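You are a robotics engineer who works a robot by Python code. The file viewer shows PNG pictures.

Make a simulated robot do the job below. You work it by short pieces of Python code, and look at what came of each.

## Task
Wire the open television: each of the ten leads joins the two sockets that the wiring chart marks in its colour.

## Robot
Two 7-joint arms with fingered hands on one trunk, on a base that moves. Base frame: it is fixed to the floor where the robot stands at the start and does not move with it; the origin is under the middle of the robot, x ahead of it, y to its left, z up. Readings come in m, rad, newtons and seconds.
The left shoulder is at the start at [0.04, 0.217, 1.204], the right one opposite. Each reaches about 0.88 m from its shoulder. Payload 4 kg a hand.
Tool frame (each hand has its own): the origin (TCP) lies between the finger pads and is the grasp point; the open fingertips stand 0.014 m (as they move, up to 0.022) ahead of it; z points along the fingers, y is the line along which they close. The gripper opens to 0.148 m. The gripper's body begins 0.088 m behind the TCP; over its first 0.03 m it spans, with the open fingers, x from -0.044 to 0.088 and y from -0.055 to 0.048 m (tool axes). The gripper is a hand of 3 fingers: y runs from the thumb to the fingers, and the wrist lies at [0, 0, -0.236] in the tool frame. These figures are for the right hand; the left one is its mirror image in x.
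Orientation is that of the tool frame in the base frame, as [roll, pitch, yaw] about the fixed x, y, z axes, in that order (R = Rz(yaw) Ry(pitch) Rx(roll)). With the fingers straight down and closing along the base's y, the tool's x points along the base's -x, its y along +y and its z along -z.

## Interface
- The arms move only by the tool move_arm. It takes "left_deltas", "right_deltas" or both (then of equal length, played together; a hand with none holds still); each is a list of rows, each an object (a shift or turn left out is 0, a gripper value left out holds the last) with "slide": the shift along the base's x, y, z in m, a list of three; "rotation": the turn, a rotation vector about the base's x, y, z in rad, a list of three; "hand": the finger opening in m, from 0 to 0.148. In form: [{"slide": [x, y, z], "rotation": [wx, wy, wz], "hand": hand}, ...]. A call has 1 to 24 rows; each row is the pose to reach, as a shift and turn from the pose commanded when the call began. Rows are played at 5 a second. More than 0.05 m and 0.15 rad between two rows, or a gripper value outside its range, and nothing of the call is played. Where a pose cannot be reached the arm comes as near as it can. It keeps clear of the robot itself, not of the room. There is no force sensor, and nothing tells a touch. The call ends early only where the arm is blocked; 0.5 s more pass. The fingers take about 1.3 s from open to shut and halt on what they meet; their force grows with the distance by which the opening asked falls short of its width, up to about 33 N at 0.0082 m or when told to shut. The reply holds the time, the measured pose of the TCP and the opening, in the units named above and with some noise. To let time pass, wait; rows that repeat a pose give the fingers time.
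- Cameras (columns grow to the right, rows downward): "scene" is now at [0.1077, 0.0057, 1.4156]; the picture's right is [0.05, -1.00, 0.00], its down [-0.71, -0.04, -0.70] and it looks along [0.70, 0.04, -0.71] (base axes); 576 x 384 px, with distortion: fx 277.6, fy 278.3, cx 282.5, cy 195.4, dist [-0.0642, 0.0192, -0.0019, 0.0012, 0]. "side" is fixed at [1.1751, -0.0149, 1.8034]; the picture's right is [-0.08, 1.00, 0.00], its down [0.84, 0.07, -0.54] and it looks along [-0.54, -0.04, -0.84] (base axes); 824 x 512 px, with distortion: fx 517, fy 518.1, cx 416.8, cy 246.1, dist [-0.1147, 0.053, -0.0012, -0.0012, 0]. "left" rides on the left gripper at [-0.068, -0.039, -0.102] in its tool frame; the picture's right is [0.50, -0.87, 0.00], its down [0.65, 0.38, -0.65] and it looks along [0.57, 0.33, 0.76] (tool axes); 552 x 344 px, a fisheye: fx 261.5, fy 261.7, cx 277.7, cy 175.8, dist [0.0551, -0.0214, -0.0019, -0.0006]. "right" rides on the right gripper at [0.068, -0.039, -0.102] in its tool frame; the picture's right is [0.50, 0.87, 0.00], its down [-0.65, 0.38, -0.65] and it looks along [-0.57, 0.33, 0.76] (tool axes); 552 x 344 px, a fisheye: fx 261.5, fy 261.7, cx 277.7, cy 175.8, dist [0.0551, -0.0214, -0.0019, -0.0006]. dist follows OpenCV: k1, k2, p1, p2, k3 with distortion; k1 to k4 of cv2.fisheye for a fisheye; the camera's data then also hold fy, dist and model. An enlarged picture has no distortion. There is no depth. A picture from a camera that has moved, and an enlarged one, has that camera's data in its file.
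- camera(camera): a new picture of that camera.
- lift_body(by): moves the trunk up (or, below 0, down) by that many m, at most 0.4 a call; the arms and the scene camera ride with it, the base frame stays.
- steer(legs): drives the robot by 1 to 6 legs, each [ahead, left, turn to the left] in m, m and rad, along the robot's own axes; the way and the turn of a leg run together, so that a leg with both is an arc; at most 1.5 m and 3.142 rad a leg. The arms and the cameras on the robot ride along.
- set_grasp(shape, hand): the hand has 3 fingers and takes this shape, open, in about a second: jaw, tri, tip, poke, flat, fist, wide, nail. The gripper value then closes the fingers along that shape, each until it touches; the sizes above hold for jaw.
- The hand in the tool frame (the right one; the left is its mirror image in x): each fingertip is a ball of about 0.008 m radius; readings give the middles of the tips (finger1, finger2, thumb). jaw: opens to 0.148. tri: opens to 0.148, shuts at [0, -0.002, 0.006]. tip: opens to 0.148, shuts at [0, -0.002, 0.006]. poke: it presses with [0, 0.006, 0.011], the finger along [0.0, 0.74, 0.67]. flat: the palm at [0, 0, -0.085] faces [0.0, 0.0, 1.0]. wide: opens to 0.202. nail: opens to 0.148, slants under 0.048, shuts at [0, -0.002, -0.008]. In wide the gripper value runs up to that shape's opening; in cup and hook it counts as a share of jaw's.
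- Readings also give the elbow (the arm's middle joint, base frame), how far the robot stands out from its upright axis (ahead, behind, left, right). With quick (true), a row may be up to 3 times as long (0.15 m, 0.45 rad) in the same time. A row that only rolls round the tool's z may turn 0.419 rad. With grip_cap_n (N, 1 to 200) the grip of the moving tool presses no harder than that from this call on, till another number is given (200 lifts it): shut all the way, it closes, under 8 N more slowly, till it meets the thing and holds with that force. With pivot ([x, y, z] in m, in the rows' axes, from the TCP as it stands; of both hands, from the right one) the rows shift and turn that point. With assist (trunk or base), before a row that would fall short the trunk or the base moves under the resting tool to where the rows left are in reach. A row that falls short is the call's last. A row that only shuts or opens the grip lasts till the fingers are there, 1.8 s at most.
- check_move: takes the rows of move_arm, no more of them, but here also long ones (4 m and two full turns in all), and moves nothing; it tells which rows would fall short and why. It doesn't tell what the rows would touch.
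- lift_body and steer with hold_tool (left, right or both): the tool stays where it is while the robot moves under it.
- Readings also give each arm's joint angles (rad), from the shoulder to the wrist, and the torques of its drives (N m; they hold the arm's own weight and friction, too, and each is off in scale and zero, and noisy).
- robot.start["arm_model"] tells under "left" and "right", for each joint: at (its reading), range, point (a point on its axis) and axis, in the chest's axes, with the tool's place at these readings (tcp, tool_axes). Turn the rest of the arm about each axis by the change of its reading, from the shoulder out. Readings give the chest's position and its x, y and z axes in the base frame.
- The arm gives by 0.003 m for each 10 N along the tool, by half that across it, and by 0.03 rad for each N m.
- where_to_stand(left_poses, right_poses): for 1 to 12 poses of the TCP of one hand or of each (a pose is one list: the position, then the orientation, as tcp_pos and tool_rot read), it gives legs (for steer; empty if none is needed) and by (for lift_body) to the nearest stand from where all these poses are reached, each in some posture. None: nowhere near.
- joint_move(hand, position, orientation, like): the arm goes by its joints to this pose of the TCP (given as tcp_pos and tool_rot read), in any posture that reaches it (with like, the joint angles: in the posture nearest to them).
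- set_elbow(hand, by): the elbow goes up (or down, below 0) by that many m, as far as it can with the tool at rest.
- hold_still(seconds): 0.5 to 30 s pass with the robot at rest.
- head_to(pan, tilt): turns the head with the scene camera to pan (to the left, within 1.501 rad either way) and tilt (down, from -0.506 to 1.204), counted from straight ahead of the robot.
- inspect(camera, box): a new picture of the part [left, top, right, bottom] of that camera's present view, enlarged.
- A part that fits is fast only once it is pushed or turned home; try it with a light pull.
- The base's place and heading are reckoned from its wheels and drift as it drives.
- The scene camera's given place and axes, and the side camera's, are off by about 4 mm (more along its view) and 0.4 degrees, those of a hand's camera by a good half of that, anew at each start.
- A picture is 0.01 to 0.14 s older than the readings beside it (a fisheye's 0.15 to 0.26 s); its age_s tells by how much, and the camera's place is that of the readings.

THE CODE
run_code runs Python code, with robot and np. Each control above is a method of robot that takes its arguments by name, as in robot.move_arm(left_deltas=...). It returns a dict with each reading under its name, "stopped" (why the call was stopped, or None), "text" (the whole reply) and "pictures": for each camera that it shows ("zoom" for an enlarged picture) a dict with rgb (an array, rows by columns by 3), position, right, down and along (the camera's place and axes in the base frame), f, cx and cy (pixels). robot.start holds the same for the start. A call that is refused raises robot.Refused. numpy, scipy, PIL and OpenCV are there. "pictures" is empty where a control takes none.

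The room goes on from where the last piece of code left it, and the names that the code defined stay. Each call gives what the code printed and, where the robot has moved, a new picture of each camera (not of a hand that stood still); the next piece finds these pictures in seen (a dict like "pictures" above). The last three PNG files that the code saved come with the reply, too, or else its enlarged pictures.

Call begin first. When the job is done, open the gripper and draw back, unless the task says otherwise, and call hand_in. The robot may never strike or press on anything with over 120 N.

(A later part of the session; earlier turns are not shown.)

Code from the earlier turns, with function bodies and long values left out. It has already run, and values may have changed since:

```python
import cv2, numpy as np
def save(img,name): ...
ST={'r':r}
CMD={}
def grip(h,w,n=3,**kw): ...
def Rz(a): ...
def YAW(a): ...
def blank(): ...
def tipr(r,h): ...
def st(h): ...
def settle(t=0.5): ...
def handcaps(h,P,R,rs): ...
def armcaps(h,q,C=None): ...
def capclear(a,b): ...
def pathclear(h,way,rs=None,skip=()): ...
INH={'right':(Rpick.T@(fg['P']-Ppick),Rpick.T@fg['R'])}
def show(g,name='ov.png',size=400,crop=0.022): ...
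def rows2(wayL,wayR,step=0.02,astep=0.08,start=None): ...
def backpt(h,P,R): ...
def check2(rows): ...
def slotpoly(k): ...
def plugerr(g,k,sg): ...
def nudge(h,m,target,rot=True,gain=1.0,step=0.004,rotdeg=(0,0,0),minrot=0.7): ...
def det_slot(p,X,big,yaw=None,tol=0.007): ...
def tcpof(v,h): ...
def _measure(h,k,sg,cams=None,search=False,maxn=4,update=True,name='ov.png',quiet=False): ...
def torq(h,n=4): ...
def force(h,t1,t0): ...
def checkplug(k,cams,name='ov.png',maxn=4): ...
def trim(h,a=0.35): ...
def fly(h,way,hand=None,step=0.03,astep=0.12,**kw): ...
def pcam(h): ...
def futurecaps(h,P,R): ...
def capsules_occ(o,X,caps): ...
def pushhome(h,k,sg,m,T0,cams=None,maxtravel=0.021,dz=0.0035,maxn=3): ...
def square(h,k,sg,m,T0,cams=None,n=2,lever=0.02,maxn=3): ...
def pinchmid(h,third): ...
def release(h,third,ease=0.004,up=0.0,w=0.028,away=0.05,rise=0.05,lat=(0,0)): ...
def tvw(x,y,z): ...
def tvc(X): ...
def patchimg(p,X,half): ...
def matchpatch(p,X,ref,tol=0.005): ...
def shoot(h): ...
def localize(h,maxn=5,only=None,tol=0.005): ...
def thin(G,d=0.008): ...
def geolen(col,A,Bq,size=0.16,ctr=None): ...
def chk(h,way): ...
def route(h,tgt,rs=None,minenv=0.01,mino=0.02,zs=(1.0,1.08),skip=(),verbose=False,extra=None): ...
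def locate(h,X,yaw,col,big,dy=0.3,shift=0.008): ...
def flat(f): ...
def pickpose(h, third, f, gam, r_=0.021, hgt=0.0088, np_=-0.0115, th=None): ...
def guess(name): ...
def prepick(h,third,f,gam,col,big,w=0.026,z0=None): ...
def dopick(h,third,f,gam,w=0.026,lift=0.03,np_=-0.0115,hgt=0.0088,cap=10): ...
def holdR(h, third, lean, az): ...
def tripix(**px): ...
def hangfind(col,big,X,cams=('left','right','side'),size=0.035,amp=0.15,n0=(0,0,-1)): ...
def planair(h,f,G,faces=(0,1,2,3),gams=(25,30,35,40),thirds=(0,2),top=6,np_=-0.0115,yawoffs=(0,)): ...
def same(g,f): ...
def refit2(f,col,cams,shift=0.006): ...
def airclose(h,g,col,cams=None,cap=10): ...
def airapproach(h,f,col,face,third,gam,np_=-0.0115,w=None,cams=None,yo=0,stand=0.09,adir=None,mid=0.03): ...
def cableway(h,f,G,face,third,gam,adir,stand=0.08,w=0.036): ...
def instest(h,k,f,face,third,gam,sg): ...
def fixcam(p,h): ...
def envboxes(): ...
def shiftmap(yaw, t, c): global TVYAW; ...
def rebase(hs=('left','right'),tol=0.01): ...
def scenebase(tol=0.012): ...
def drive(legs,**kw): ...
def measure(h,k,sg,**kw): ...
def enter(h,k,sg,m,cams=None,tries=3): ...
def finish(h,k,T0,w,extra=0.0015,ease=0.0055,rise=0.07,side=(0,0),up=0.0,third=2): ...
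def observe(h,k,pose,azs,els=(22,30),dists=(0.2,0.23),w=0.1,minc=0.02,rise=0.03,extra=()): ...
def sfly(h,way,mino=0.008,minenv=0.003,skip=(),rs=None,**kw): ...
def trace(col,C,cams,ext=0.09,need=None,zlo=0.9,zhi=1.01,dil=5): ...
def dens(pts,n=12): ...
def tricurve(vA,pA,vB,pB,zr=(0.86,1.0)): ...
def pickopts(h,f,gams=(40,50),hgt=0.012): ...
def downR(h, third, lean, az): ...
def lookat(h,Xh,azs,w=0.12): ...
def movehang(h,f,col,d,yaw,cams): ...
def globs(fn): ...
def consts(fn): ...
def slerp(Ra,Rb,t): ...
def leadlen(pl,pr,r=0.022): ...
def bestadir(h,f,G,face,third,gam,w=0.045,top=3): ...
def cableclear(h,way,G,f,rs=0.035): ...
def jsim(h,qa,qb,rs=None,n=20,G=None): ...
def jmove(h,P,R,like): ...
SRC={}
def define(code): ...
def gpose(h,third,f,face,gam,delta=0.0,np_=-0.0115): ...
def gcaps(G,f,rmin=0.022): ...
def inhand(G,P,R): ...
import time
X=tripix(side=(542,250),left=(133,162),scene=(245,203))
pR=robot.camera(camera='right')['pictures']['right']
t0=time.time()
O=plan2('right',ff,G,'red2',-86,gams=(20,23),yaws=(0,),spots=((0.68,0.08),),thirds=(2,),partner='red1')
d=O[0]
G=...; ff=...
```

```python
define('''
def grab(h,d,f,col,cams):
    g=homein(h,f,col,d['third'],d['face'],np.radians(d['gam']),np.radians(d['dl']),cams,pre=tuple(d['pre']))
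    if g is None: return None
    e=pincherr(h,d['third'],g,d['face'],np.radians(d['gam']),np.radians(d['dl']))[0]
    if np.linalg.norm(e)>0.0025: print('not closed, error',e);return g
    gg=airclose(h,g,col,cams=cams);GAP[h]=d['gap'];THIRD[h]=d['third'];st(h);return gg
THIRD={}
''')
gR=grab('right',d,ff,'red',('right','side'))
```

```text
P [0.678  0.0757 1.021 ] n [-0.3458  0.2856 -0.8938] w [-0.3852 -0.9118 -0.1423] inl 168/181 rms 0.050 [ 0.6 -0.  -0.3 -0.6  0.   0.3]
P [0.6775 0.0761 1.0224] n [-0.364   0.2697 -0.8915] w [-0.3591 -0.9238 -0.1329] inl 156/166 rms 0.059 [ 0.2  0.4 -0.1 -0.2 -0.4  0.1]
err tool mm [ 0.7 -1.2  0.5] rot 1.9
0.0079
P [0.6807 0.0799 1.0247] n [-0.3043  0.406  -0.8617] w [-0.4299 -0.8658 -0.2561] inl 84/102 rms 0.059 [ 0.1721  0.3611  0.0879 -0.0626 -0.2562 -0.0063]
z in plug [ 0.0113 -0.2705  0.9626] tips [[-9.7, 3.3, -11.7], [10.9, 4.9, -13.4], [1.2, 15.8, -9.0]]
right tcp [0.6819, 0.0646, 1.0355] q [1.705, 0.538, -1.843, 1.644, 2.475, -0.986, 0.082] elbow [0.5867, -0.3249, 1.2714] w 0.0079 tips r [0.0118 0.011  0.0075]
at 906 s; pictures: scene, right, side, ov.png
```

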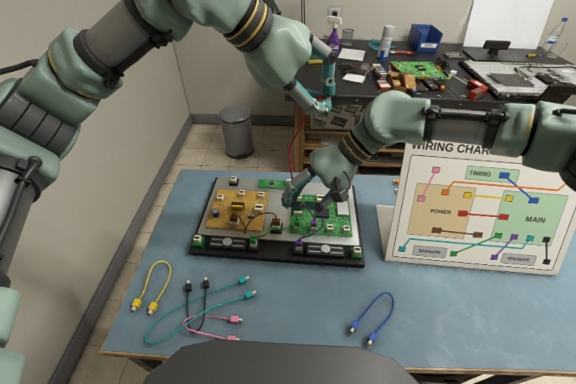

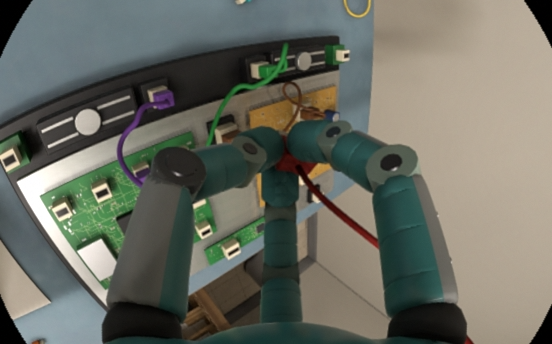

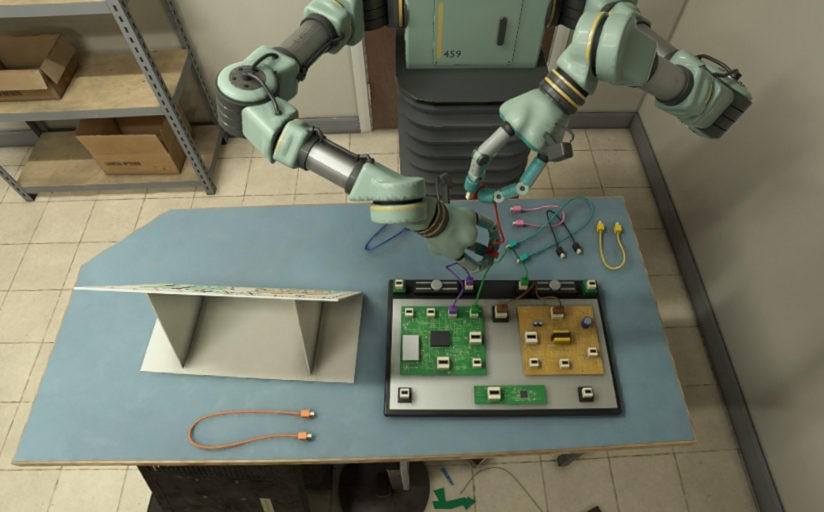

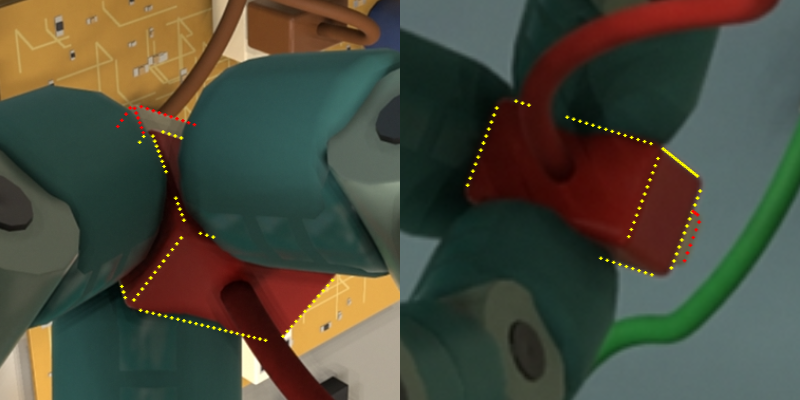

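```python
define('''
def rotpath(Ra,Rb,t,long=False):
    """tilt and roll interpolated apart; long: roll the other way round"""
    za,zb=Ra[:,2],Rb[:,2];ax=np.cross(za,zb);s=np.linalg.norm(ax);an=np.arctan2(s,za@zb);ax=ax/s if s>1e-6 else np.array([1.,0,0])
    M=(cv2.Rodrigues(ax*an)[0]@Ra).T@Rb;ro=np.arctan2(M[1,0],M[0,0])
    if long: ro-=2*np.pi*np.sign(ro)
    return cv2.Rodrigues(ax*an*t)[0]@Ra@Rz(ro*t)
def rollof(Ra,Rb,long=False):
    za,zb=Ra[:,2],Rb[:,2];ax=np.cross(za,zb);s=np.linalg.norm(ax);an=np.arctan2(s,za@zb);ax=ax/s if s>1e-6 else np.array([1.,0,0])
    M=(cv2.Rodrigues(ax*an)[0]@Ra).T@Rb;ro=np.arctan2(M[1,0],M[0,0])
    return ro-2*np.pi*np.sign(ro) if long else ro
def armok(h,way,q0=None,start=None,mg=0.05):
    q0=np.array(ST['r'][h+'_joint angles']) if q0 is None else q0
    q,m=ikvia(h,q0,start or CMD[h],way[-1],ways=way[:-1],step=0.06,astep=0.25)
    if q is None or (m<mg and m<margin(h,q0)-0.02): return None
    return q
def planswap(b,N=300,seed=0,top=3,Lmax=0.235,drop=0.15,xy=None,zt=1.245):
    """b (now low) goes up, the other comes down"""
    a=OTHER[b];rng=np.random.default_rng(seed);s=1 if b=='left' else -1;out=[];why={}
    Pb,Rb=CMD[b];Pa,Ra=CMD[a];xy=xy or ((0.69,0.10) if b=='left' else (0.69,0.04));Tb=np.r_[xy,zt]
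    def no(x): why[x]=why.get(x,0)+1
    for i in range(N):
        az=s*np.radians(rng.uniform(65,135));ln=np.radians(rng.uniform(46,58));rho=np.radians(rng.uniform(-35,35));lb=rng.random()<0.5
        Rt=downR(b,GAP[b],ln,az)@Rz(rho)
        if abs(rollof(Rb,Rt,lb))>3.8: continue
        az2=-s*np.radians(rng.uniform(70,140));Ru=holdR(a,GAP[a],np.radians(rng.uniform(35,55)),az2)@Rz(np.radians(rng.uniform(-70,70)));la=rng.random()<0.5
        if abs(rollof(Ra,Ru,la))>3.8: continue
        sep=rng.uniform(0.045,0.075);mid=(Pb+Pa+2*Tb)/4;Ta=Tb+np.array([0,-s*rng.uniform(0.03,0.06),-drop])
        wb=[];wa=[]
        for t,sp in ((0.3,0.8),(0.55,1.0),(0.8,0.8),(1,0)):
            wb.append((Pb+(Tb-Pb)*t+np.array([0,s*sep*sp*0.8,0]),rotpath(Rb,Rt,min(1,t*1.1),lb)));wa.append((Pa+(Ta-Pa)*t-np.array([0,s*sep*sp*0.6,0]),rotpath(Ra,Ru,t,la)))
        qb=armok(b,wb)
        if qb is None: no('ikb');continue
        qa=armok(a,wa)
        if qa is None: no('ika');continue
        W={b:wb,a:wa};rows=rows2(W['left'],W['right'],step=0.03,astep=0.25);LL=[leadlen2(r['left'],r['right']) for r in rows]
        L=max(l[0] for l in LL[2:]);th=max(l[1] for l in LL)
        if L>max(Lmax,LL[0][0]-0.01) or LL[-1][0]>Lmax: no('L');continue
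        hh=min(capclear(handcaps('left',*r['left'],tipr(ST['r'],'left')),handcaps('right',*r['right'],tipr(ST['r'],'right'))) for r in rows)
        if hh<0.016: no('hands');continue
        tw=abs(rollof(Rb,Rt,lb)+rollof(Ra,Ru,la))
        sc=min(margin(b,qb),0.35)+min(margin(a,qa),0.25)+10*min(hh,0.03)-0.3*abs(rho)-0.05*tw-0.3*max(th-1.6,0)-0.2*abs(abs(az)-1.7)
        out.append((sc,W,'az %.0f rho %.0f L %.3f th %.0f hands %.3f twist %.0f'%(np.degrees(az),np.degrees(rho),L,np.degrees(th),hh,np.degrees(tw)),qb,qa))
    out.sort(key=lambda x:-x[0])
    for o in out[:top]: print(o[2],o[3].round(1),o[4].round(1))
    print(why);return [o[1] for o in out]
def run2(Ws,hands=0.012,env=0.012,skip=(),loops=0.004,step=0.012,astep=0.08):
    for W in Ws[:4]:
        rows=rows2(W['left'],W['right'],step=step,astep=astep);e=ev(rows,skip=skip);c=check2(rows)[0];print({k:v for k,v in e.items() if k[0]!='q'},c[:80])
        if e['hands']>hands and e['env'][0]>env and e['arm'][0]>0.03 and e['loops']>loops and c.startswith('every'):
            ok=play2(rows);settle(0.5);st('left');st('right');return ok
    return False
''')
GAP['left']=2
print(leadlen2(CMD['left'],CMD['right']));t0=time.time()
Ws=planswap('right');print(time.time()-t0)
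```

```text
(np.float64(0.2637997649416221), np.float64(1.1124096932162881))
az -107 rho 23 L 0.212 th 95 hands 0.025 twist 320 [ 1.5  0.7 -1.1  2.   2.  -1.2 -2.3] [ 1.2  0.4 -0.8  1.8 -2.4  2.   1.9]
az -133 rho 2 L 0.233 th 97 hands 0.041 twist 376 [ 1.9  0.7 -1.4  2.2  1.6 -1.3 -1.8] [ 1.   0.4 -0.5  1.8 -2.4  2.1  2.7]
az -97 rho 2 L 0.230 th 104 hands 0.031 twist 319 [ 1.4  0.6 -0.9  1.8  2.2 -1.5 -2.8] [ 1.2  0.4 -0.8  1.9 -2.5  1.9  1.6]
{'ikb': 107, 'ika': 28, 'L': 39, 'hands': 2}
6.561643123626709
at 906 s; pictures: none, as the robot has not moved
```

```python
define(SRC['planswap'].replace('rng.uniform(-70,70)','rng.uniform(-130,130)').replace('0.05*tw','0.15*tw').replace('N=300','N=700').replace("        sep=rng","        if abs(rollof(Rb,Rt,lb)+rollof(Ra,Ru,la))>3.3: continue\n        sep=rng"))
t0=time.time();Ws=planswap('right',N=1000);print(time.time()-t0)
```

```text
{'ikb': 199, 'L': 35, 'ika': 46}
9.811566352844238
at 906 s; pictures: none, as the robot has not moved
```

```python
define(SRC['planswap'].replace('>3.3: continue','>twmax: continue').replace('zt=1.245)','zt=1.245,twmax=4.2)').replace('-drop])','-(dr_:=rng.uniform(0.08,drop))])').replace('-0.3*abs(rho)','+4*dr_-0.3*abs(rho)').replace("twist %.0f'%(","twist %.0f drop %.2f'%(").replace('np.degrees(tw))','np.degrees(tw),dr_)'))
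t0=time.time();Ws=planswap('right',N=1200);print(time.time()-t0)
```

```text
az -112 rho 33 L 0.229 th 92 hands 0.028 twist 239 drop 0.10 [ 1.7  0.7 -1.2  2.   1.9 -1.2 -2. ] [ 1.3  0.5 -0.9  1.6 -1.9  1.8  0.6]
az -133 rho 25 L 0.232 th 95 hands 0.023 twist 218 drop 0.10 [ 2.   0.6 -1.5  2.1  1.8 -1.3 -1.5] [ 1.4  0.5 -1.   2.  -2.4  1.8  1. ]
{'ikb': 271, 'L': 88, 'ika': 59}
14.25909686088562
at 906 s; pictures: none, as the robot has not moved
```

```python
print(run2(Ws))
```

```text
{'env': (0.1074, 'chart'), 'hands': 0.0264, 'dist': 0.192, 'arm': (0.1126, 'chart'), 'body': 0.204, 'ikleft': True, 'ikright': True, 'L': 0.254, 'th': 92, 'loops': 0.052} every row is in reach
left tcp [0.6904, 0.0813, 1.1408] q [1.367, 0.468, -0.944, 1.59, -1.895, 1.803, 0.639] elbow [0.5119, 0.4113, 1.1831] w 0.0176 tips r [0.0123 0.0142 0.0112]
right tcp [0.6896, 0.0406, 1.2444] q [1.684, 0.745, -1.208, 2.023, 1.901, -1.155, -1.957] elbow [0.5497, -0.3945, 1.2775] w 0.0081 tips r [0.0125 0.0122 0.008 ]
True
at 916 s; pictures: scene, right, left, side
```

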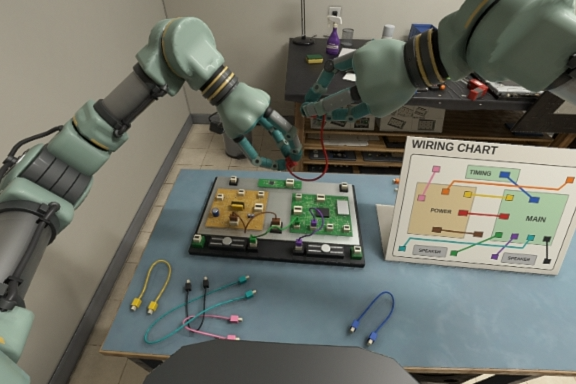

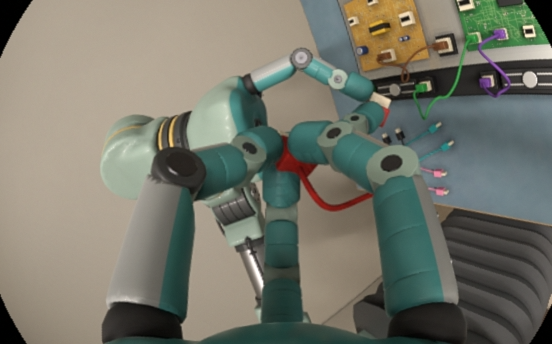

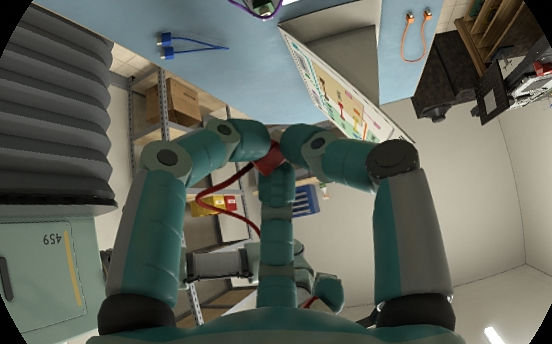

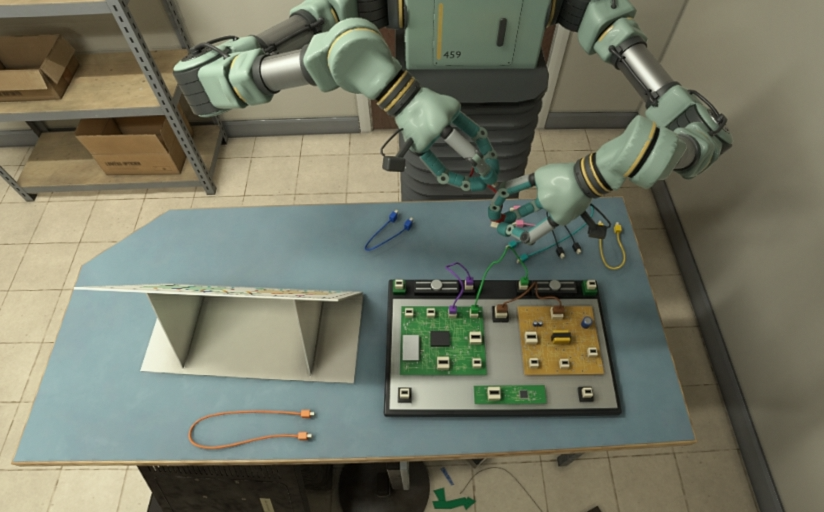

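```python
Pc,Rc=CMD['left'];print((Rc@INH['left'][1])[:,2].round(2))
Rn=Rc@Rz(0.5 if (Rc@Rz(0.5)@INH['left'][1])[2,2]<(Rc@Rz(-0.5)@INH['left'][1])[2,2] else -0.5)
tgt=(np.array([0.68,0.03,1.075]),Rn);print((Rn@INH['left'][1])[:,2].round(2),leadlen2(tgt,CMD['right']),leadlen(tgt,CMD['right']))
way=[(np.array([0.685,0.07,1.10]),slerp(Rc,Rn,0.5)),tgt];c=pathclear('left',way);print(c,lclear('left',way),chk('left',way))
if c['other']>0.015 and leadlen(tgt,CMD['right'])<0.205:
    sfly('left',way,step=0.008,astep=0.06)
    save(robot.camera(camera='scene')['pictures']['scene']['rgb'],'sc.png')
    grip('left',0.07,n=4,grip_cap_n=10);INH.pop('left',None);GAP.pop('left',None)
    Pc,Rc=CMD['left'];way=[(Pc+np.array([0,0.11,0.015]),Rc)];print(lclear('left',way));sfly('left',way,step=0.012);settle(2.5)
```

```text
[ 0.9  -0.12 -0.41]
[ 0.7   0.19 -0.69] (np.float64(0.21834957760097629), np.float64(1.0574175266318095)) 0.17981418545615446
{'ik': True, 'env': (0.144, 'plug_purple2'), 'other': 0.0383, 'arm': (0.1953, 'teal2'), 'q': array([ 1.21,  0.37, -0.94,  1.64, -2.03,  1.73,  1.21])} 0.076 every row is in reach
0.07
at 927 s; pictures: scene, left, side, sc.png
```

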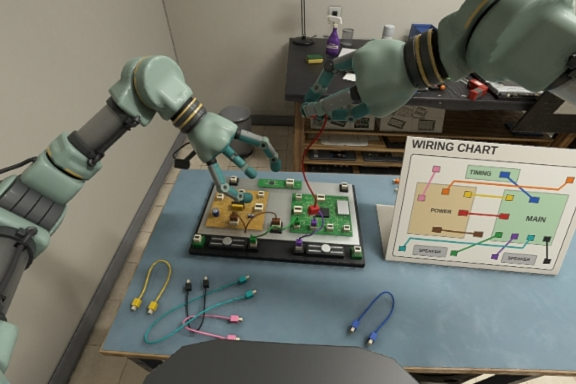

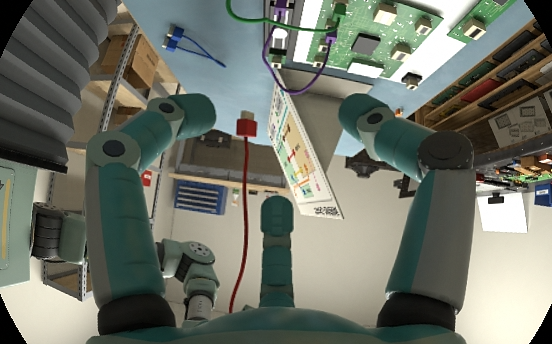

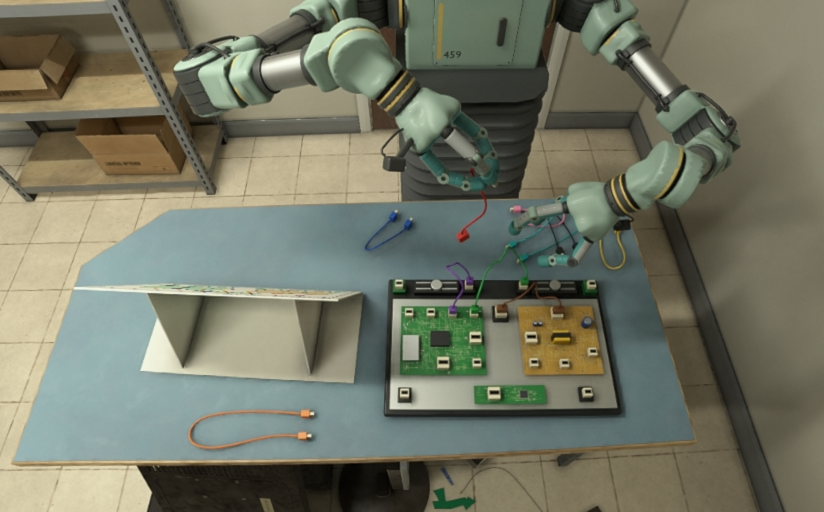

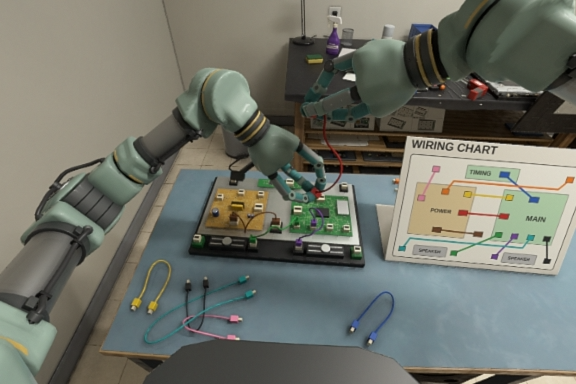

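```python
X=tripix(side=(463,236),left=(246,127),scene=(314,210))
ff=hangfind('red',True,X,cams=('left','side','scene'),amp=0.6,n0=(-0.1,-0.4,-0.9))
G=hangline('red',ff,('left','side','scene'))
for azw in (-86,-176,94):
    print(azw);O=plan2('left',ff,G,'red1',azw,gams=(2,8,14,20),dls=(-10,0,10),yaws=(0,-30,30),spots=((0.68,0.06),),partner='red2',top=6)
    if azw==-86: O1=O
    if azw==-176: O2=O
```

```text
tri [0.6561 0.0226 1.0395] [0.7 1.1 1.4]
P [0.6513 0.0179 1.0336] n [-0.1232  0.1472 -0.9814] w [-0.5104  0.8387  0.1899] inl 242/319 rms 0.055 [-0.2763  0.7032  0.1671 -0.1501 -0.3453 -0.1793  0.426  -0.3594  0.0131]
lead [(1, -2, 15), (5, -2, 33), (7, 8, 54), (10, 20, 74), (15, 29, 96), (18, 30, 124), (16, 23, 146)]
-86
{'cable': 90, 'other': 54}
-176
{'cable': 96, 'cableway': 18, 'other': 30}
94
{'cable': 90, 'other': 54}
at 928 s; pictures: ov.png
```

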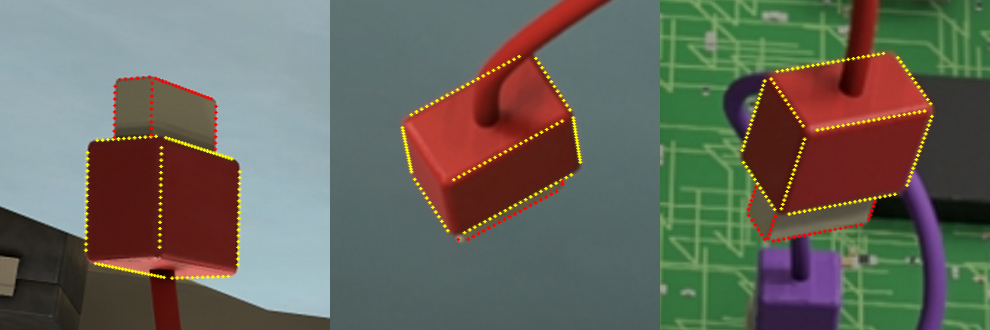

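```python
O1=plan2('left',ff,G,'red1',-86,gams=(24,28,33),dls=(-8,0,8),yaws=(0,-30,30),spots=((0.68,0.06),),partner='red2',top=6)
O2=plan2('left',ff,G,'red1',-176,gams=(24,28,33),dls=(-8,0,8),yaws=(0,-30,30),spots=((0.68,0.06),),partner='red2',top=6);blank()
```

```text
{'cable': 54, 'other': 36, 'ik': 33}
{'cable': 54, 'other': 54}
at 928 s; pictures: blank.png
```

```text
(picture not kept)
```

```python
st('left');q0=np.array(ST['r']['left_joint angles'])
f2=dict(ff,P=np.array([0.68,0.06,ff['P'][2]]));sh=f2['P']-ff['P'];po=(CMD['right'][0]+sh,CMD['right'][1])
qo,_=ikvia('right',np.array(ST['r']['right_joint angles']),CMD['right'],po);oc=handcaps('right',*po,tipr(ST['r'],'right'))+armcaps('right',qo)
for face in (0,2):
  for third in (0,2):
    for gm in (24,33):
        P,R=gpose('left',third,f2,face,np.radians(gm));hc=handcaps('left',P,R,[0.028]*3)
        print(face,third,gm,R[:,2].round(2),'other %.3f'%capclear(hc,oc),'cab %.3f'%capclear(hc,linecaps(G+sh)),ikvia('left',q0,CMD['left'],(P,R)))
```

```text
left tcp [0.6801, 0.1394, 1.0883] q [1.236, 0.606, -0.909, 1.651, -1.899, 1.803, 1.016] elbow [0.4805, 0.454, 1.1489] w 0.0692 tips r [0.0427 0.0423 0.0437]
0 0 24 [ 0.1  -0.21 -0.97] other -0.027 cab -0.019 (array([ 1.5163,  0.3363, -1.3489,  1.7015, -2.2224,  1.8819,  0.6766]), 0.6398935708970548)
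0 0 33 [ 0.17 -0.33 -0.93] other 0.006 cab -0.007 (array([ 1.4227,  0.4185, -1.2591,  1.8199, -2.2553,  1.7642,  0.7442]), 0.6069919444724152)
0 2 24 [ 0.1  -0.21 -0.97] other -0.027 cab -0.019 (array([ 1.3743,  0.2904, -1.1393,  1.7019, -2.489 ,  2.1494,  2.6067]), 0.37332229023980457)
0 2 33 [ 0.17 -0.33 -0.93] other 0.006 cab -0.007 (array([ 1.2706,  0.3548, -1.0369,  1.8201, -2.5011,  2.0376,  2.6652]), 0.3367412093096718)
2 0 24 [-0.32  0.48 -0.82] other -0.012 cab 0.016 (array([ 1.6763, -0.3634, -1.9151,  0.5564, -2.5937,  2.8323,  2.64  ]), 0.029999999999999805)
2 0 33 [-0.38  0.58 -0.72] other 0.022 cab 0.016 (None, -1)
2 2 24 [-0.32  0.48 -0.82] other -0.012 cab 0.016 (None, -1)
2 2 33 [-0.38  0.58 -0.72] other 0.022 cab 0.016 (None, -1)
at 928 s; pictures: none, as the robot has not moved
```

```python
Pc,Rc=CMD['right'];Rt=Rz(np.radians(25))@Rc@Rz(np.radians(85))
way=[(Pc+np.array([0.01,0.0,0.0]),Rt)]
print(chk('right',way),pathclear('right',way));sfly('right',way,step=0.008,astep=0.05);settle(3.0);st('right')
```

```text
every row is in reach {'ik': True, 'env': (0.1536, 'chart'), 'other': 0.0884, 'arm': (0.231, 'chart'), 'q': array([ 1.74,  0.69, -1.37,  1.63,  2.57, -1.21, -1.35])}
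right tcp [0.7018, 0.0412, 1.2457] q [1.742, 0.696, -1.353, 1.656, 2.552, -1.21, -1.326] elbow [0.5567, -0.3771, 1.2903] w 0.0085 tips r [0.0125 0.0122 0.008 ]
at 938 s; pictures: scene, right, side
```

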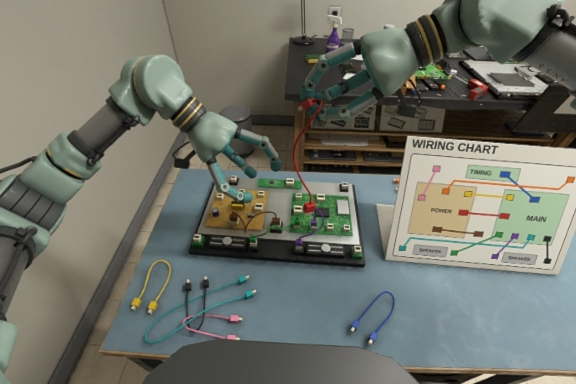

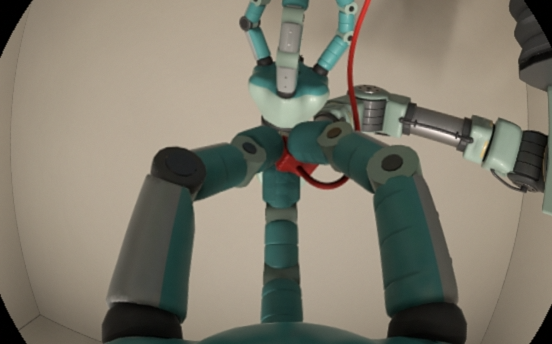

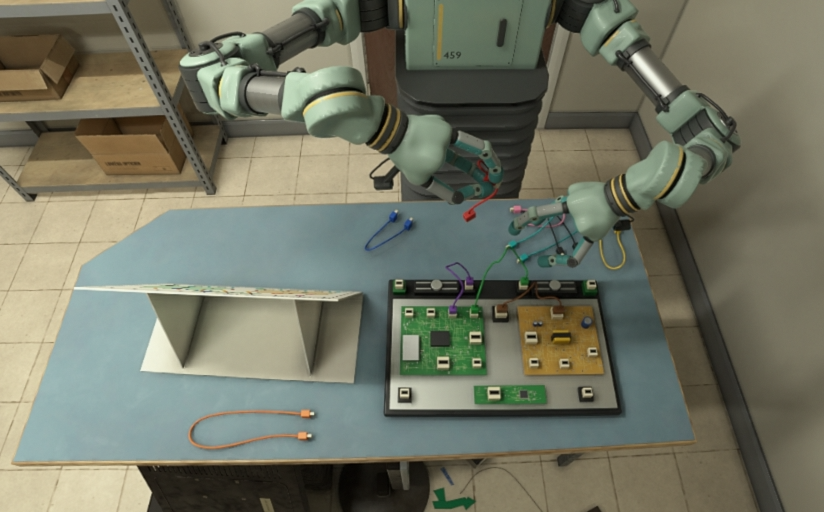

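```python
X=tripix(side=(469,215),scene=(310,208))
ff=hangfind('red',True,X,cams=('left','side','scene'),amp=0.6,n0=(-0.1,0.1,-0.9))
G=hangline('red',ff,('left','side','scene'))
O1=plan2('left',ff,G,'red1',-86,gams=(10,18,24,30,36),dls=(-12,0,12),yaws=(0,-30),spots=((0.68,0.06),),partner='red2',top=6)
O2=plan2('left',ff,G,'red1',-176,gams=(10,18,24,30),dls=(-12,0,12),yaws=(0,-30),spots=((0.68,0.06),),partner='red2',top=6)
```

```text
tri [0.6319 0.0302 1.0711] [0.4 0.4]
P [0.6316 0.0324 1.0637] n [-0.1675  0.1198 -0.9786] w [-0.5434  0.817   0.193 ] inl 247/336 rms 0.062 [-0.4143  0.3339  0.2122 -0.0143 -0.2478 -0.1393  0.4273 -0.0898 -0.0716]
lead [(2, -1, 15), (8, 0, 36), (9, 10, 54), (12, 22, 72), (19, 31, 93), (26, 33, 114)]
{'cable': 60, 'other': 60}
face 3 third 2 g30 d0 yaw 0 spot (0.68, 0.06) gap 2 az 4 cab 0.015 oth 0.031 mg 0.33 2 0 [-2.   1.8 -1.7] [-2.5  1.2 -1.8]
face 3 third 2 g30 d0 yaw -30 spot (0.68, 0.06) gap 2 az 4 cab 0.015 oth 0.031 mg 0.37 2 0 [-2.1  1.6 -2. ] [-2.5  1.2 -1.9]
face 3 third 0 g30 d0 yaw 0 spot (0.68, 0.06) gap 0 az 4 cab 0.015 oth 0.031 mg 0.07 0 0 [-2.6  2.4  2.1] [-2.8  1.6  1.9]
face 3 third 2 g30 d12 yaw 0 spot (0.68, 0.06) gap 2 az 7 cab 0.013 oth 0.039 mg 0.40 2 0 [-2.1  1.7 -1.5] [-2.5  1.1 -1.8]
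face 3 third 2 g30 d12 yaw -30 spot (0.68, 0.06) gap 2 az 7 cab 0.013 oth 0.039 mg 0.36 2 0 [-2.2  1.6 -1.8] [-2.5  1.1 -1.9]
face 3 third 0 g30 d12 yaw 0 spot (0.68, 0.06) gap 0 az 7 cab 0.013 oth 0.039 mg 0.10 0 0 [-2.7  2.3  2.3] [-2.8  1.5  1.9]
{'cable': 52, 'cableway': 4, 'other': 24, 'arm': 4, 'ik': 8, 'ik2': 1}
at 938 s; pictures: ov.png
```

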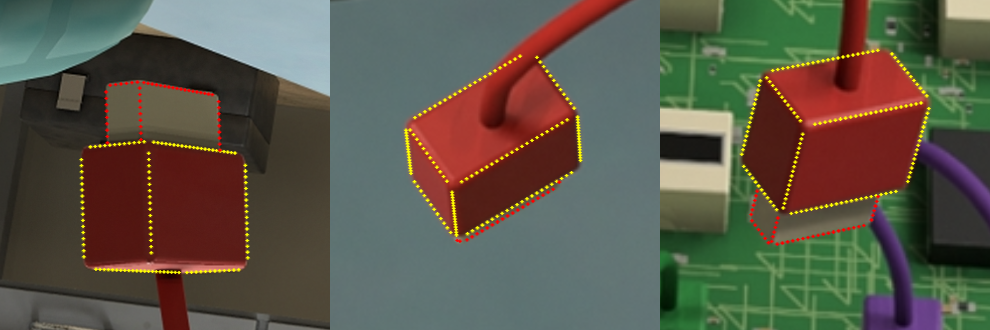

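```python
O1=plan2('left',ff,G,'red2',94,gams=(38,44,50),dls=(-12,0,12),yaws=(0,-20),spots=((0.68,0.06),),partner='red1',top=8);blank()
```

```text
face 0 third 0 g50 d0 yaw 0 spot (0.68, 0.06) gap 0 az -85 cab 0.013 oth 0.075 mg 0.52 0 0 [-2.3  1.6  0.9] [-1.7  1.4 -0.5]
face 0 third 0 g50 d0 yaw -20 spot (0.68, 0.06) gap 0 az -85 cab 0.013 oth 0.075 mg 0.70 0 0 [-2.   1.6  0.3] [-1.8  1.4 -0.6]
face 0 third 2 g50 d0 yaw -20 spot (0.68, 0.06) gap 2 az -85 cab 0.013 oth 0.075 mg 0.66 0 0 [-2.2  1.8  2.3] [-2.   1.5  1.5]
face 0 third 0 g50 d12 yaw 0 spot (0.68, 0.06) gap 0 az -78 cab 0.013 oth 0.074 mg 0.62 0 0 [-2.1  1.6  0.9] [-1.7  1.5 -0.6]
face 0 third 0 g50 d12 yaw -20 spot (0.68, 0.06) gap 0 az -78 cab 0.013 oth 0.074 mg 0.65 0 0 [-1.9  1.7  0.3] [-1.8  1.5 -0.6]
face 0 third 2 g50 d12 yaw -20 spot (0.68, 0.06) gap 2 az -78 cab 0.013 oth 0.074 mg 0.62 0 0 [-2.1  1.9  2.4] [-1.9  1.6  1.5]
face 0 third 2 g50 d0 yaw 0 spot (0.68, 0.06) gap 2 az -85 cab 0.013 oth 0.075 mg 0.20 0 0 [-2.5  1.8  2.8] [-2.   1.5  1.5]
face 0 third 2 g50 d12 yaw 0 spot (0.68, 0.06) gap 2 az -78 cab 0.013 oth 0.074 mg 0.17 0 0 [-2.3  1.8  2.8] [-1.9  1.6  1.5]
{'cable': 24, 'ik': 5, 'other': 36}
at 938 s; pictures: blank.png
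```

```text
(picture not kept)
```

```python
d=O1[1];print(d['yo'],d['third'])
if moveholder('right',d,'red',None):
    ff=refit2(d['f'],'red',('left','side','scene'),shift=0.008);G=d['G']+(ff['P']-d['f']['P'])
    if tostand('left',d,ff,G):
        ff=refit2(ff,'red',('left','side'),shift=0.006);show(ff,size=330)
        if ff['inl']>0.7*ff['n']: gL=grab('left',d,ff,'red',('left','side'))
```

```text
-20 0
holder every row is in reach 0.0876 (0.1553, 'chart') lead to other hand 0.018
at 938 s; pictures: scene, side
```

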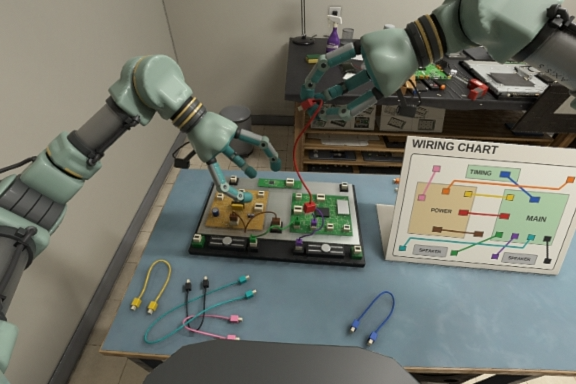

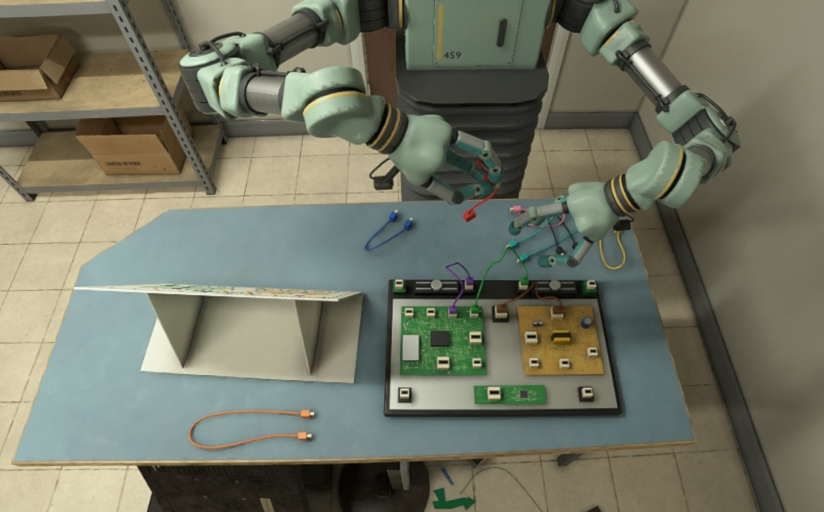

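```python
Pc,Rc=CMD['left'];sfly('left',[(Pc+np.array([0,0.04,0]),Rc)])
if moveholder('right',d,'red',None):
    ff=refit2(d['f'],'red',('left','side','scene'),shift=0.008);G=d['G']+(ff['P']-d['f']['P'])
    if tostand('left',d,ff,G):
        ff=refit2(ff,'red',('left','side'),shift=0.006);show(ff,size=330)
        if ff['inl']>0.7*ff['n']: gL=grab('left',d,ff,'red',('left','side'))
```

```text
holder every row is in reach 0.1209 (0.1552, 'chart') lead to other hand 0.057
P [0.682  0.0575 1.0633] n [-0.1271  0.1684 -0.9775] w [-0.215   0.9574  0.1929] inl 193/274 rms 0.052 [ 0.2  0.5  0.6 -0.5 -0.3  0.   0.3 -0.1 -0.6]
1 lead 0.037 loops 0.06 True (0.118, 'plug_green2') 0.1278 (0.2102, 'table') True
left tcp [0.6659, 0.1238, 1.0648] q [1.21, 0.642, -0.984, 1.827, -1.96, 1.641, 0.236] elbow [0.4685, 0.4638, 1.1424] w 0.0397 tips r [0.0273 0.0281 0.0274]
P [0.6823 0.0575 1.063 ] n [-0.1305  0.1722 -0.9764] w [-0.2023  0.9595  0.1962] inl 110/134 rms 0.050 [ 0.2  0.1 -0.1 -0.2 -0.1  0.1]
P [0.6834 0.0577 1.0638] n [-0.1157  0.1773 -0.9773] w [-0.2056  0.9583  0.1982] inl 162/192 rms 0.044 [ 0.4  0.4  0.2 -0.4 -0.4 -0.2]
P [0.683  0.0579 1.0632] n [-0.1056  0.179  -0.9782] w [-0.1986  0.96    0.1972] inl 160/197 rms 0.040 [-0.2  0.4  0.2  0.2 -0.4 -0.2]
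err tool mm [-0.3 -0.6 -0.5] rot 0.7
0.0087
P [0.6823 0.0528 1.0669] n [-0.1258  0.0045 -0.9921] w [-0.3221  0.9456  0.0451] inl 88/129 rms 0.056 [-0.1795 -0.0706  0.3285  0.1594 -0.0752 -0.1767]
z in plug [ 0.0322 -0.6458  0.7628] tips [[-3.3, 15.1, 1.4], [9.3, 3.2, -6.2], [-8.8, 3.5, -6.9]]
left tcp [0.682, 0.0635, 1.0744] q [1.272, 0.487, -1.035, 1.758, -2.025, 1.632, 0.314] elbow [0.501, 0.4138, 1.15] w 0.0088 tips r [0.0092 0.0125 0.0083]
at 957 s; pictures: scene, right, left, side, ov.png
```

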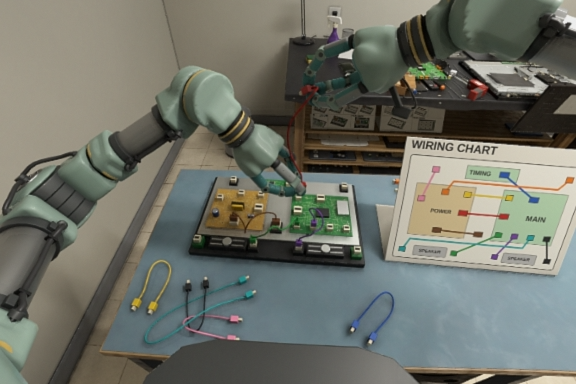

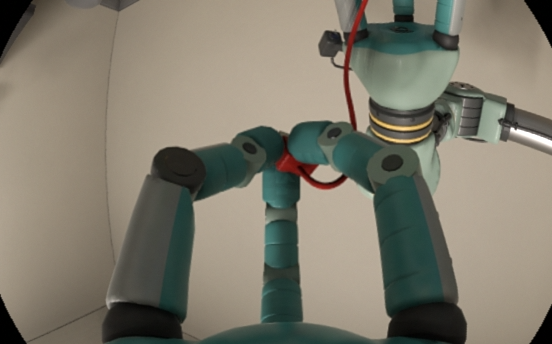

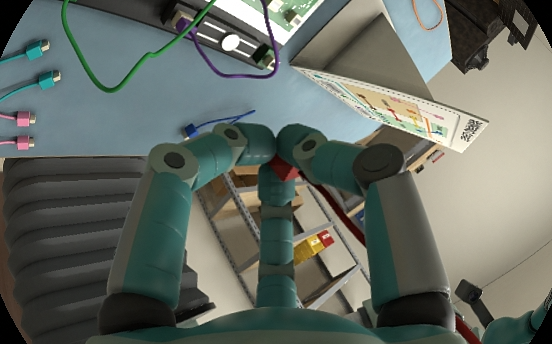

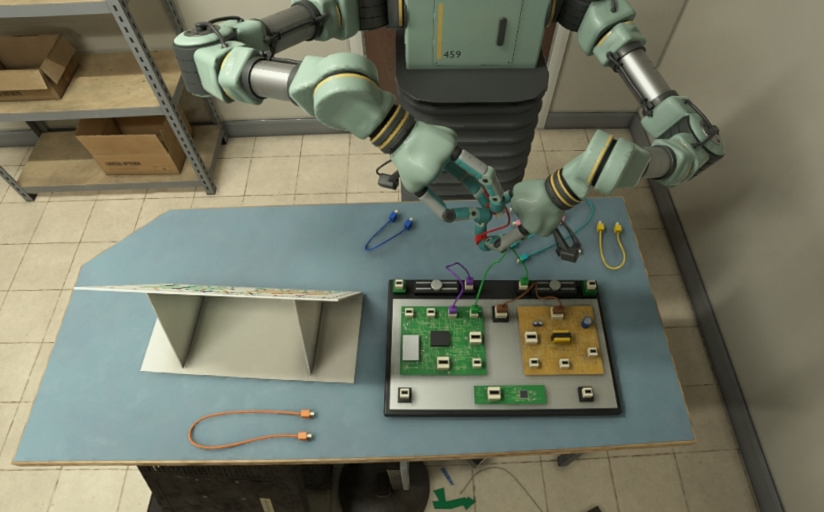

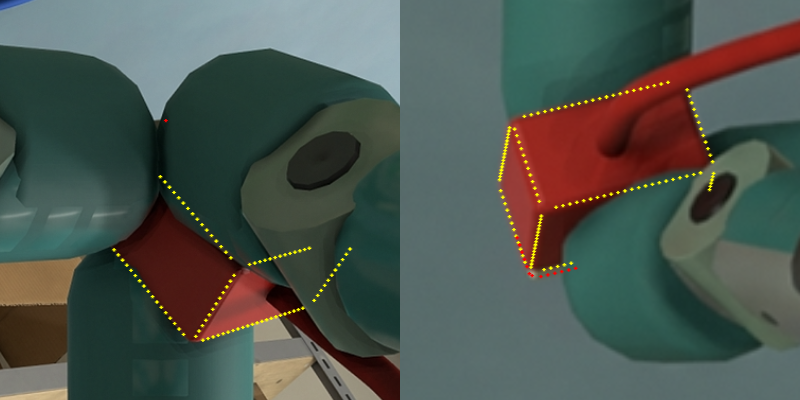

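```python
print('now',leadlen(CMD['left'],CMD['right']))
RRt=downR('right',2,np.radians(55),np.radians(-105))@Rz(np.radians(15));PRt=np.array([0.70,0.02,1.26])
RLt=holdR('left',0,np.radians(82),np.radians(100));u=np.array([-0.06,0.36,-0.93])
for D_ in np.arange(0.15,0.24,0.002):
    PLt=PRt+u*D_
    if leadlen((PLt,RLt),(PRt,RRt))>0.212: break
print(D_,PLt,(RLt@INH['left'][1])[:,2].round(2))
PL0,RL0=CMD['left'];PR0,RR0=CMD['right']
W=dict(left=[((PL0+PLt)/2+np.array([0,0,0.02]),slerp(RL0,RLt,0.7)),(PLt-u*0.02,RLt),(PLt,RLt)],right=[((PR0+PRt)/2,slerp(RR0,RRt,0.7)),(PRt,RRt),(PRt,RRt)])
print(max(leadlen(r['left'],r['right']) for r in rows2(W['left'],W['right'])))
print(run2([W],step=0.006,astep=0.06))
```

```text
now 0.2000783314288761
0.19600000000000004 [0.6882 0.0906 1.0777] [ 0.07 -0.66 -0.74]
0.2131262582011861
{'env': (0.1148, 'plug_green2'), 'hands': 0.0746, 'dist': 0.174, 'arm': (0.0781, 'table'), 'body': 0.249, 'ikleft': True, 'ikright': True, 'L': 0.271, 'th': 94, 'loops': 0.061} every row is in reach
left tcp [0.6875, 0.0904, 1.0755] q [0.702, 0.524, -0.541, 1.723, -1.574, 1.236, -0.213] elbow [0.4083, 0.4257, 1.0066] w 0.0086 tips r [0.0092 0.0139 0.0089]
right tcp [0.6992, 0.0213, 1.2593] q [1.646, 0.756, -1.119, 1.881, 2.157, -1.258, -2.543] elbow [0.551, -0.3943, 1.2717] w 0.0086 tips r [0.0125 0.0122 0.008 ]
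True
at 966 s; pictures: scene, right, left, side
```

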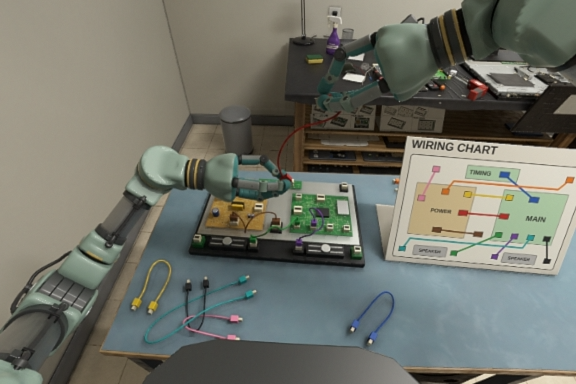

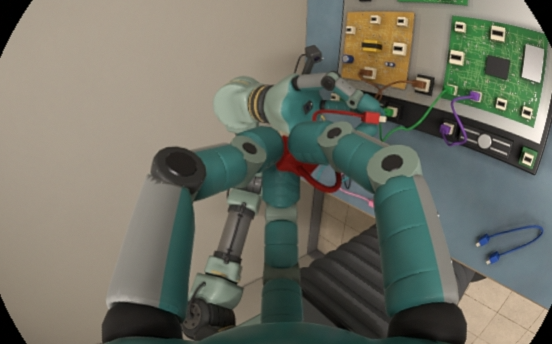

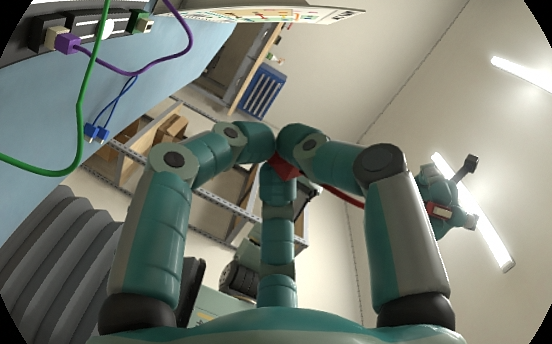

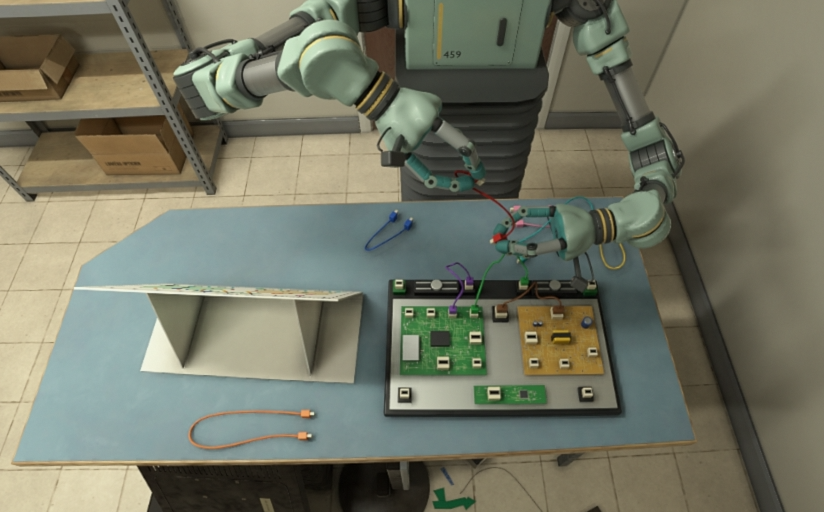

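```python
Pc,Rc=CMD['right'];sfly('right',[(Pc+np.array([0,-0.008,0.018]),Rc)],step=0.004);settle(0.5)
z2=robot.inspect(camera='scene',box=[250,90,370,200]);print(leadlen(CMD['left'],CMD['right']),np.linalg.norm(backpt('left',*CMD['left'])-backpt('right',*CMD['right'])));st('left')
```

```text
0.23314281723802588 0.1941942388957535
left tcp [0.6875, 0.0903, 1.0757] q [0.702, 0.524, -0.541, 1.723, -1.574, 1.236, -0.213] elbow [0.4083, 0.4257, 1.0066] w 0.0086 tips r [0.0092 0.0139 0.0089]
at 969 s; pictures: scene, right, side, 2571_zoom.png
```

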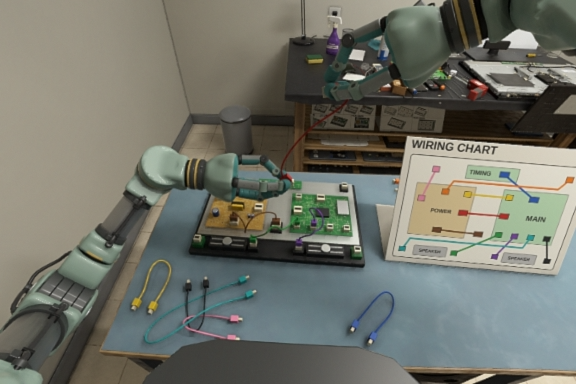

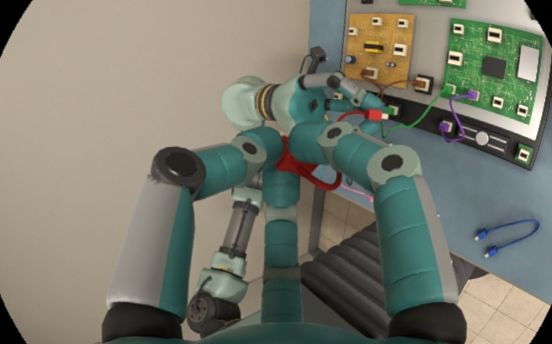

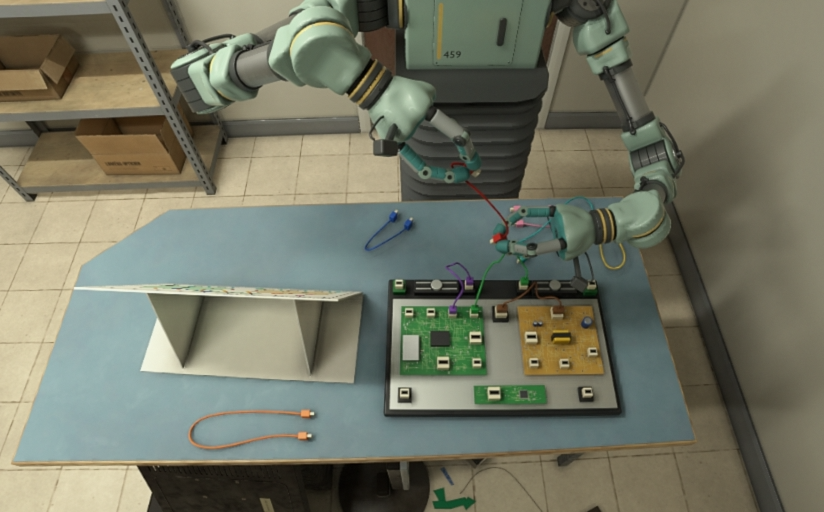

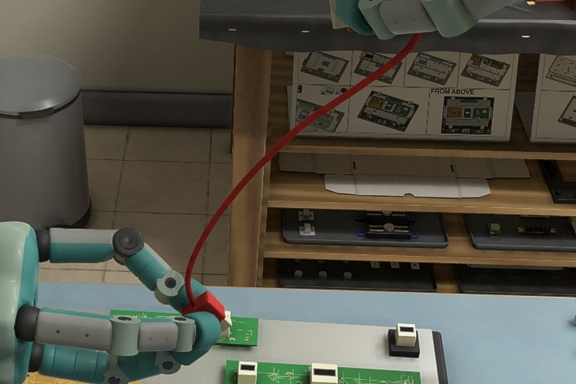

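```python
Pc,Rc=CMD['right'];sfly('right',[(Pc+np.array([0,-0.003,0.005]),Rc)],step=0.003)
PL0,RL0=CMD['left'];PR0,RR0=CMD['right']
W=dict(left=[(PL0+np.array([0,-0.03,-0.005]),RL0)],right=[(PR0+np.array([0,0.05,-0.012]),RR0)])
print(leadlen(W['left'][0],W['right'][0]));run2([W],step=0.008)
grip('left',0.07,n=4,grip_cap_n=10);INH.pop('left',None);GAP.pop('left',None)
Pc,Rc=CMD['left'];way=[(Pc+np.array([0,0.06,0.0]),Rc),(Pc+np.array([0,0.11,0.02]),holdR('left',0,np.radians(58),np.radians(100)))];print(lclear('left',way));sfly('left',way,step=0.012);settle(2.5)
```

```text
0.19808296892229052
{'env': (0.1123, 'plug_brown1'), 'hands': 0.1471, 'dist': 0.194, 'arm': (0.0684, 'table'), 'body': 0.245, 'ikleft': True, 'ikright': True, 'L': 0.287, 'th': 68, 'loops': 0.052} every row is in reach
left tcp [0.6889, 0.0602, 1.0718] q [0.71, 0.475, -0.578, 1.74, -1.623, 1.187, -0.15] elbow [0.4127, 0.4101, 0.9968] w 0.0086 tips r [0.0092 0.0139 0.0089]
right tcp [0.6986, 0.0588, 1.2713] q [1.7, 0.66, -1.159, 1.843, 2.107, -1.234, -2.48] elbow [0.5654, -0.3655, 1.2861] w 0.0086 tips r [0.0125 0.0122 0.008 ]
0.039
at 980 s; pictures: scene, right, left, side
```

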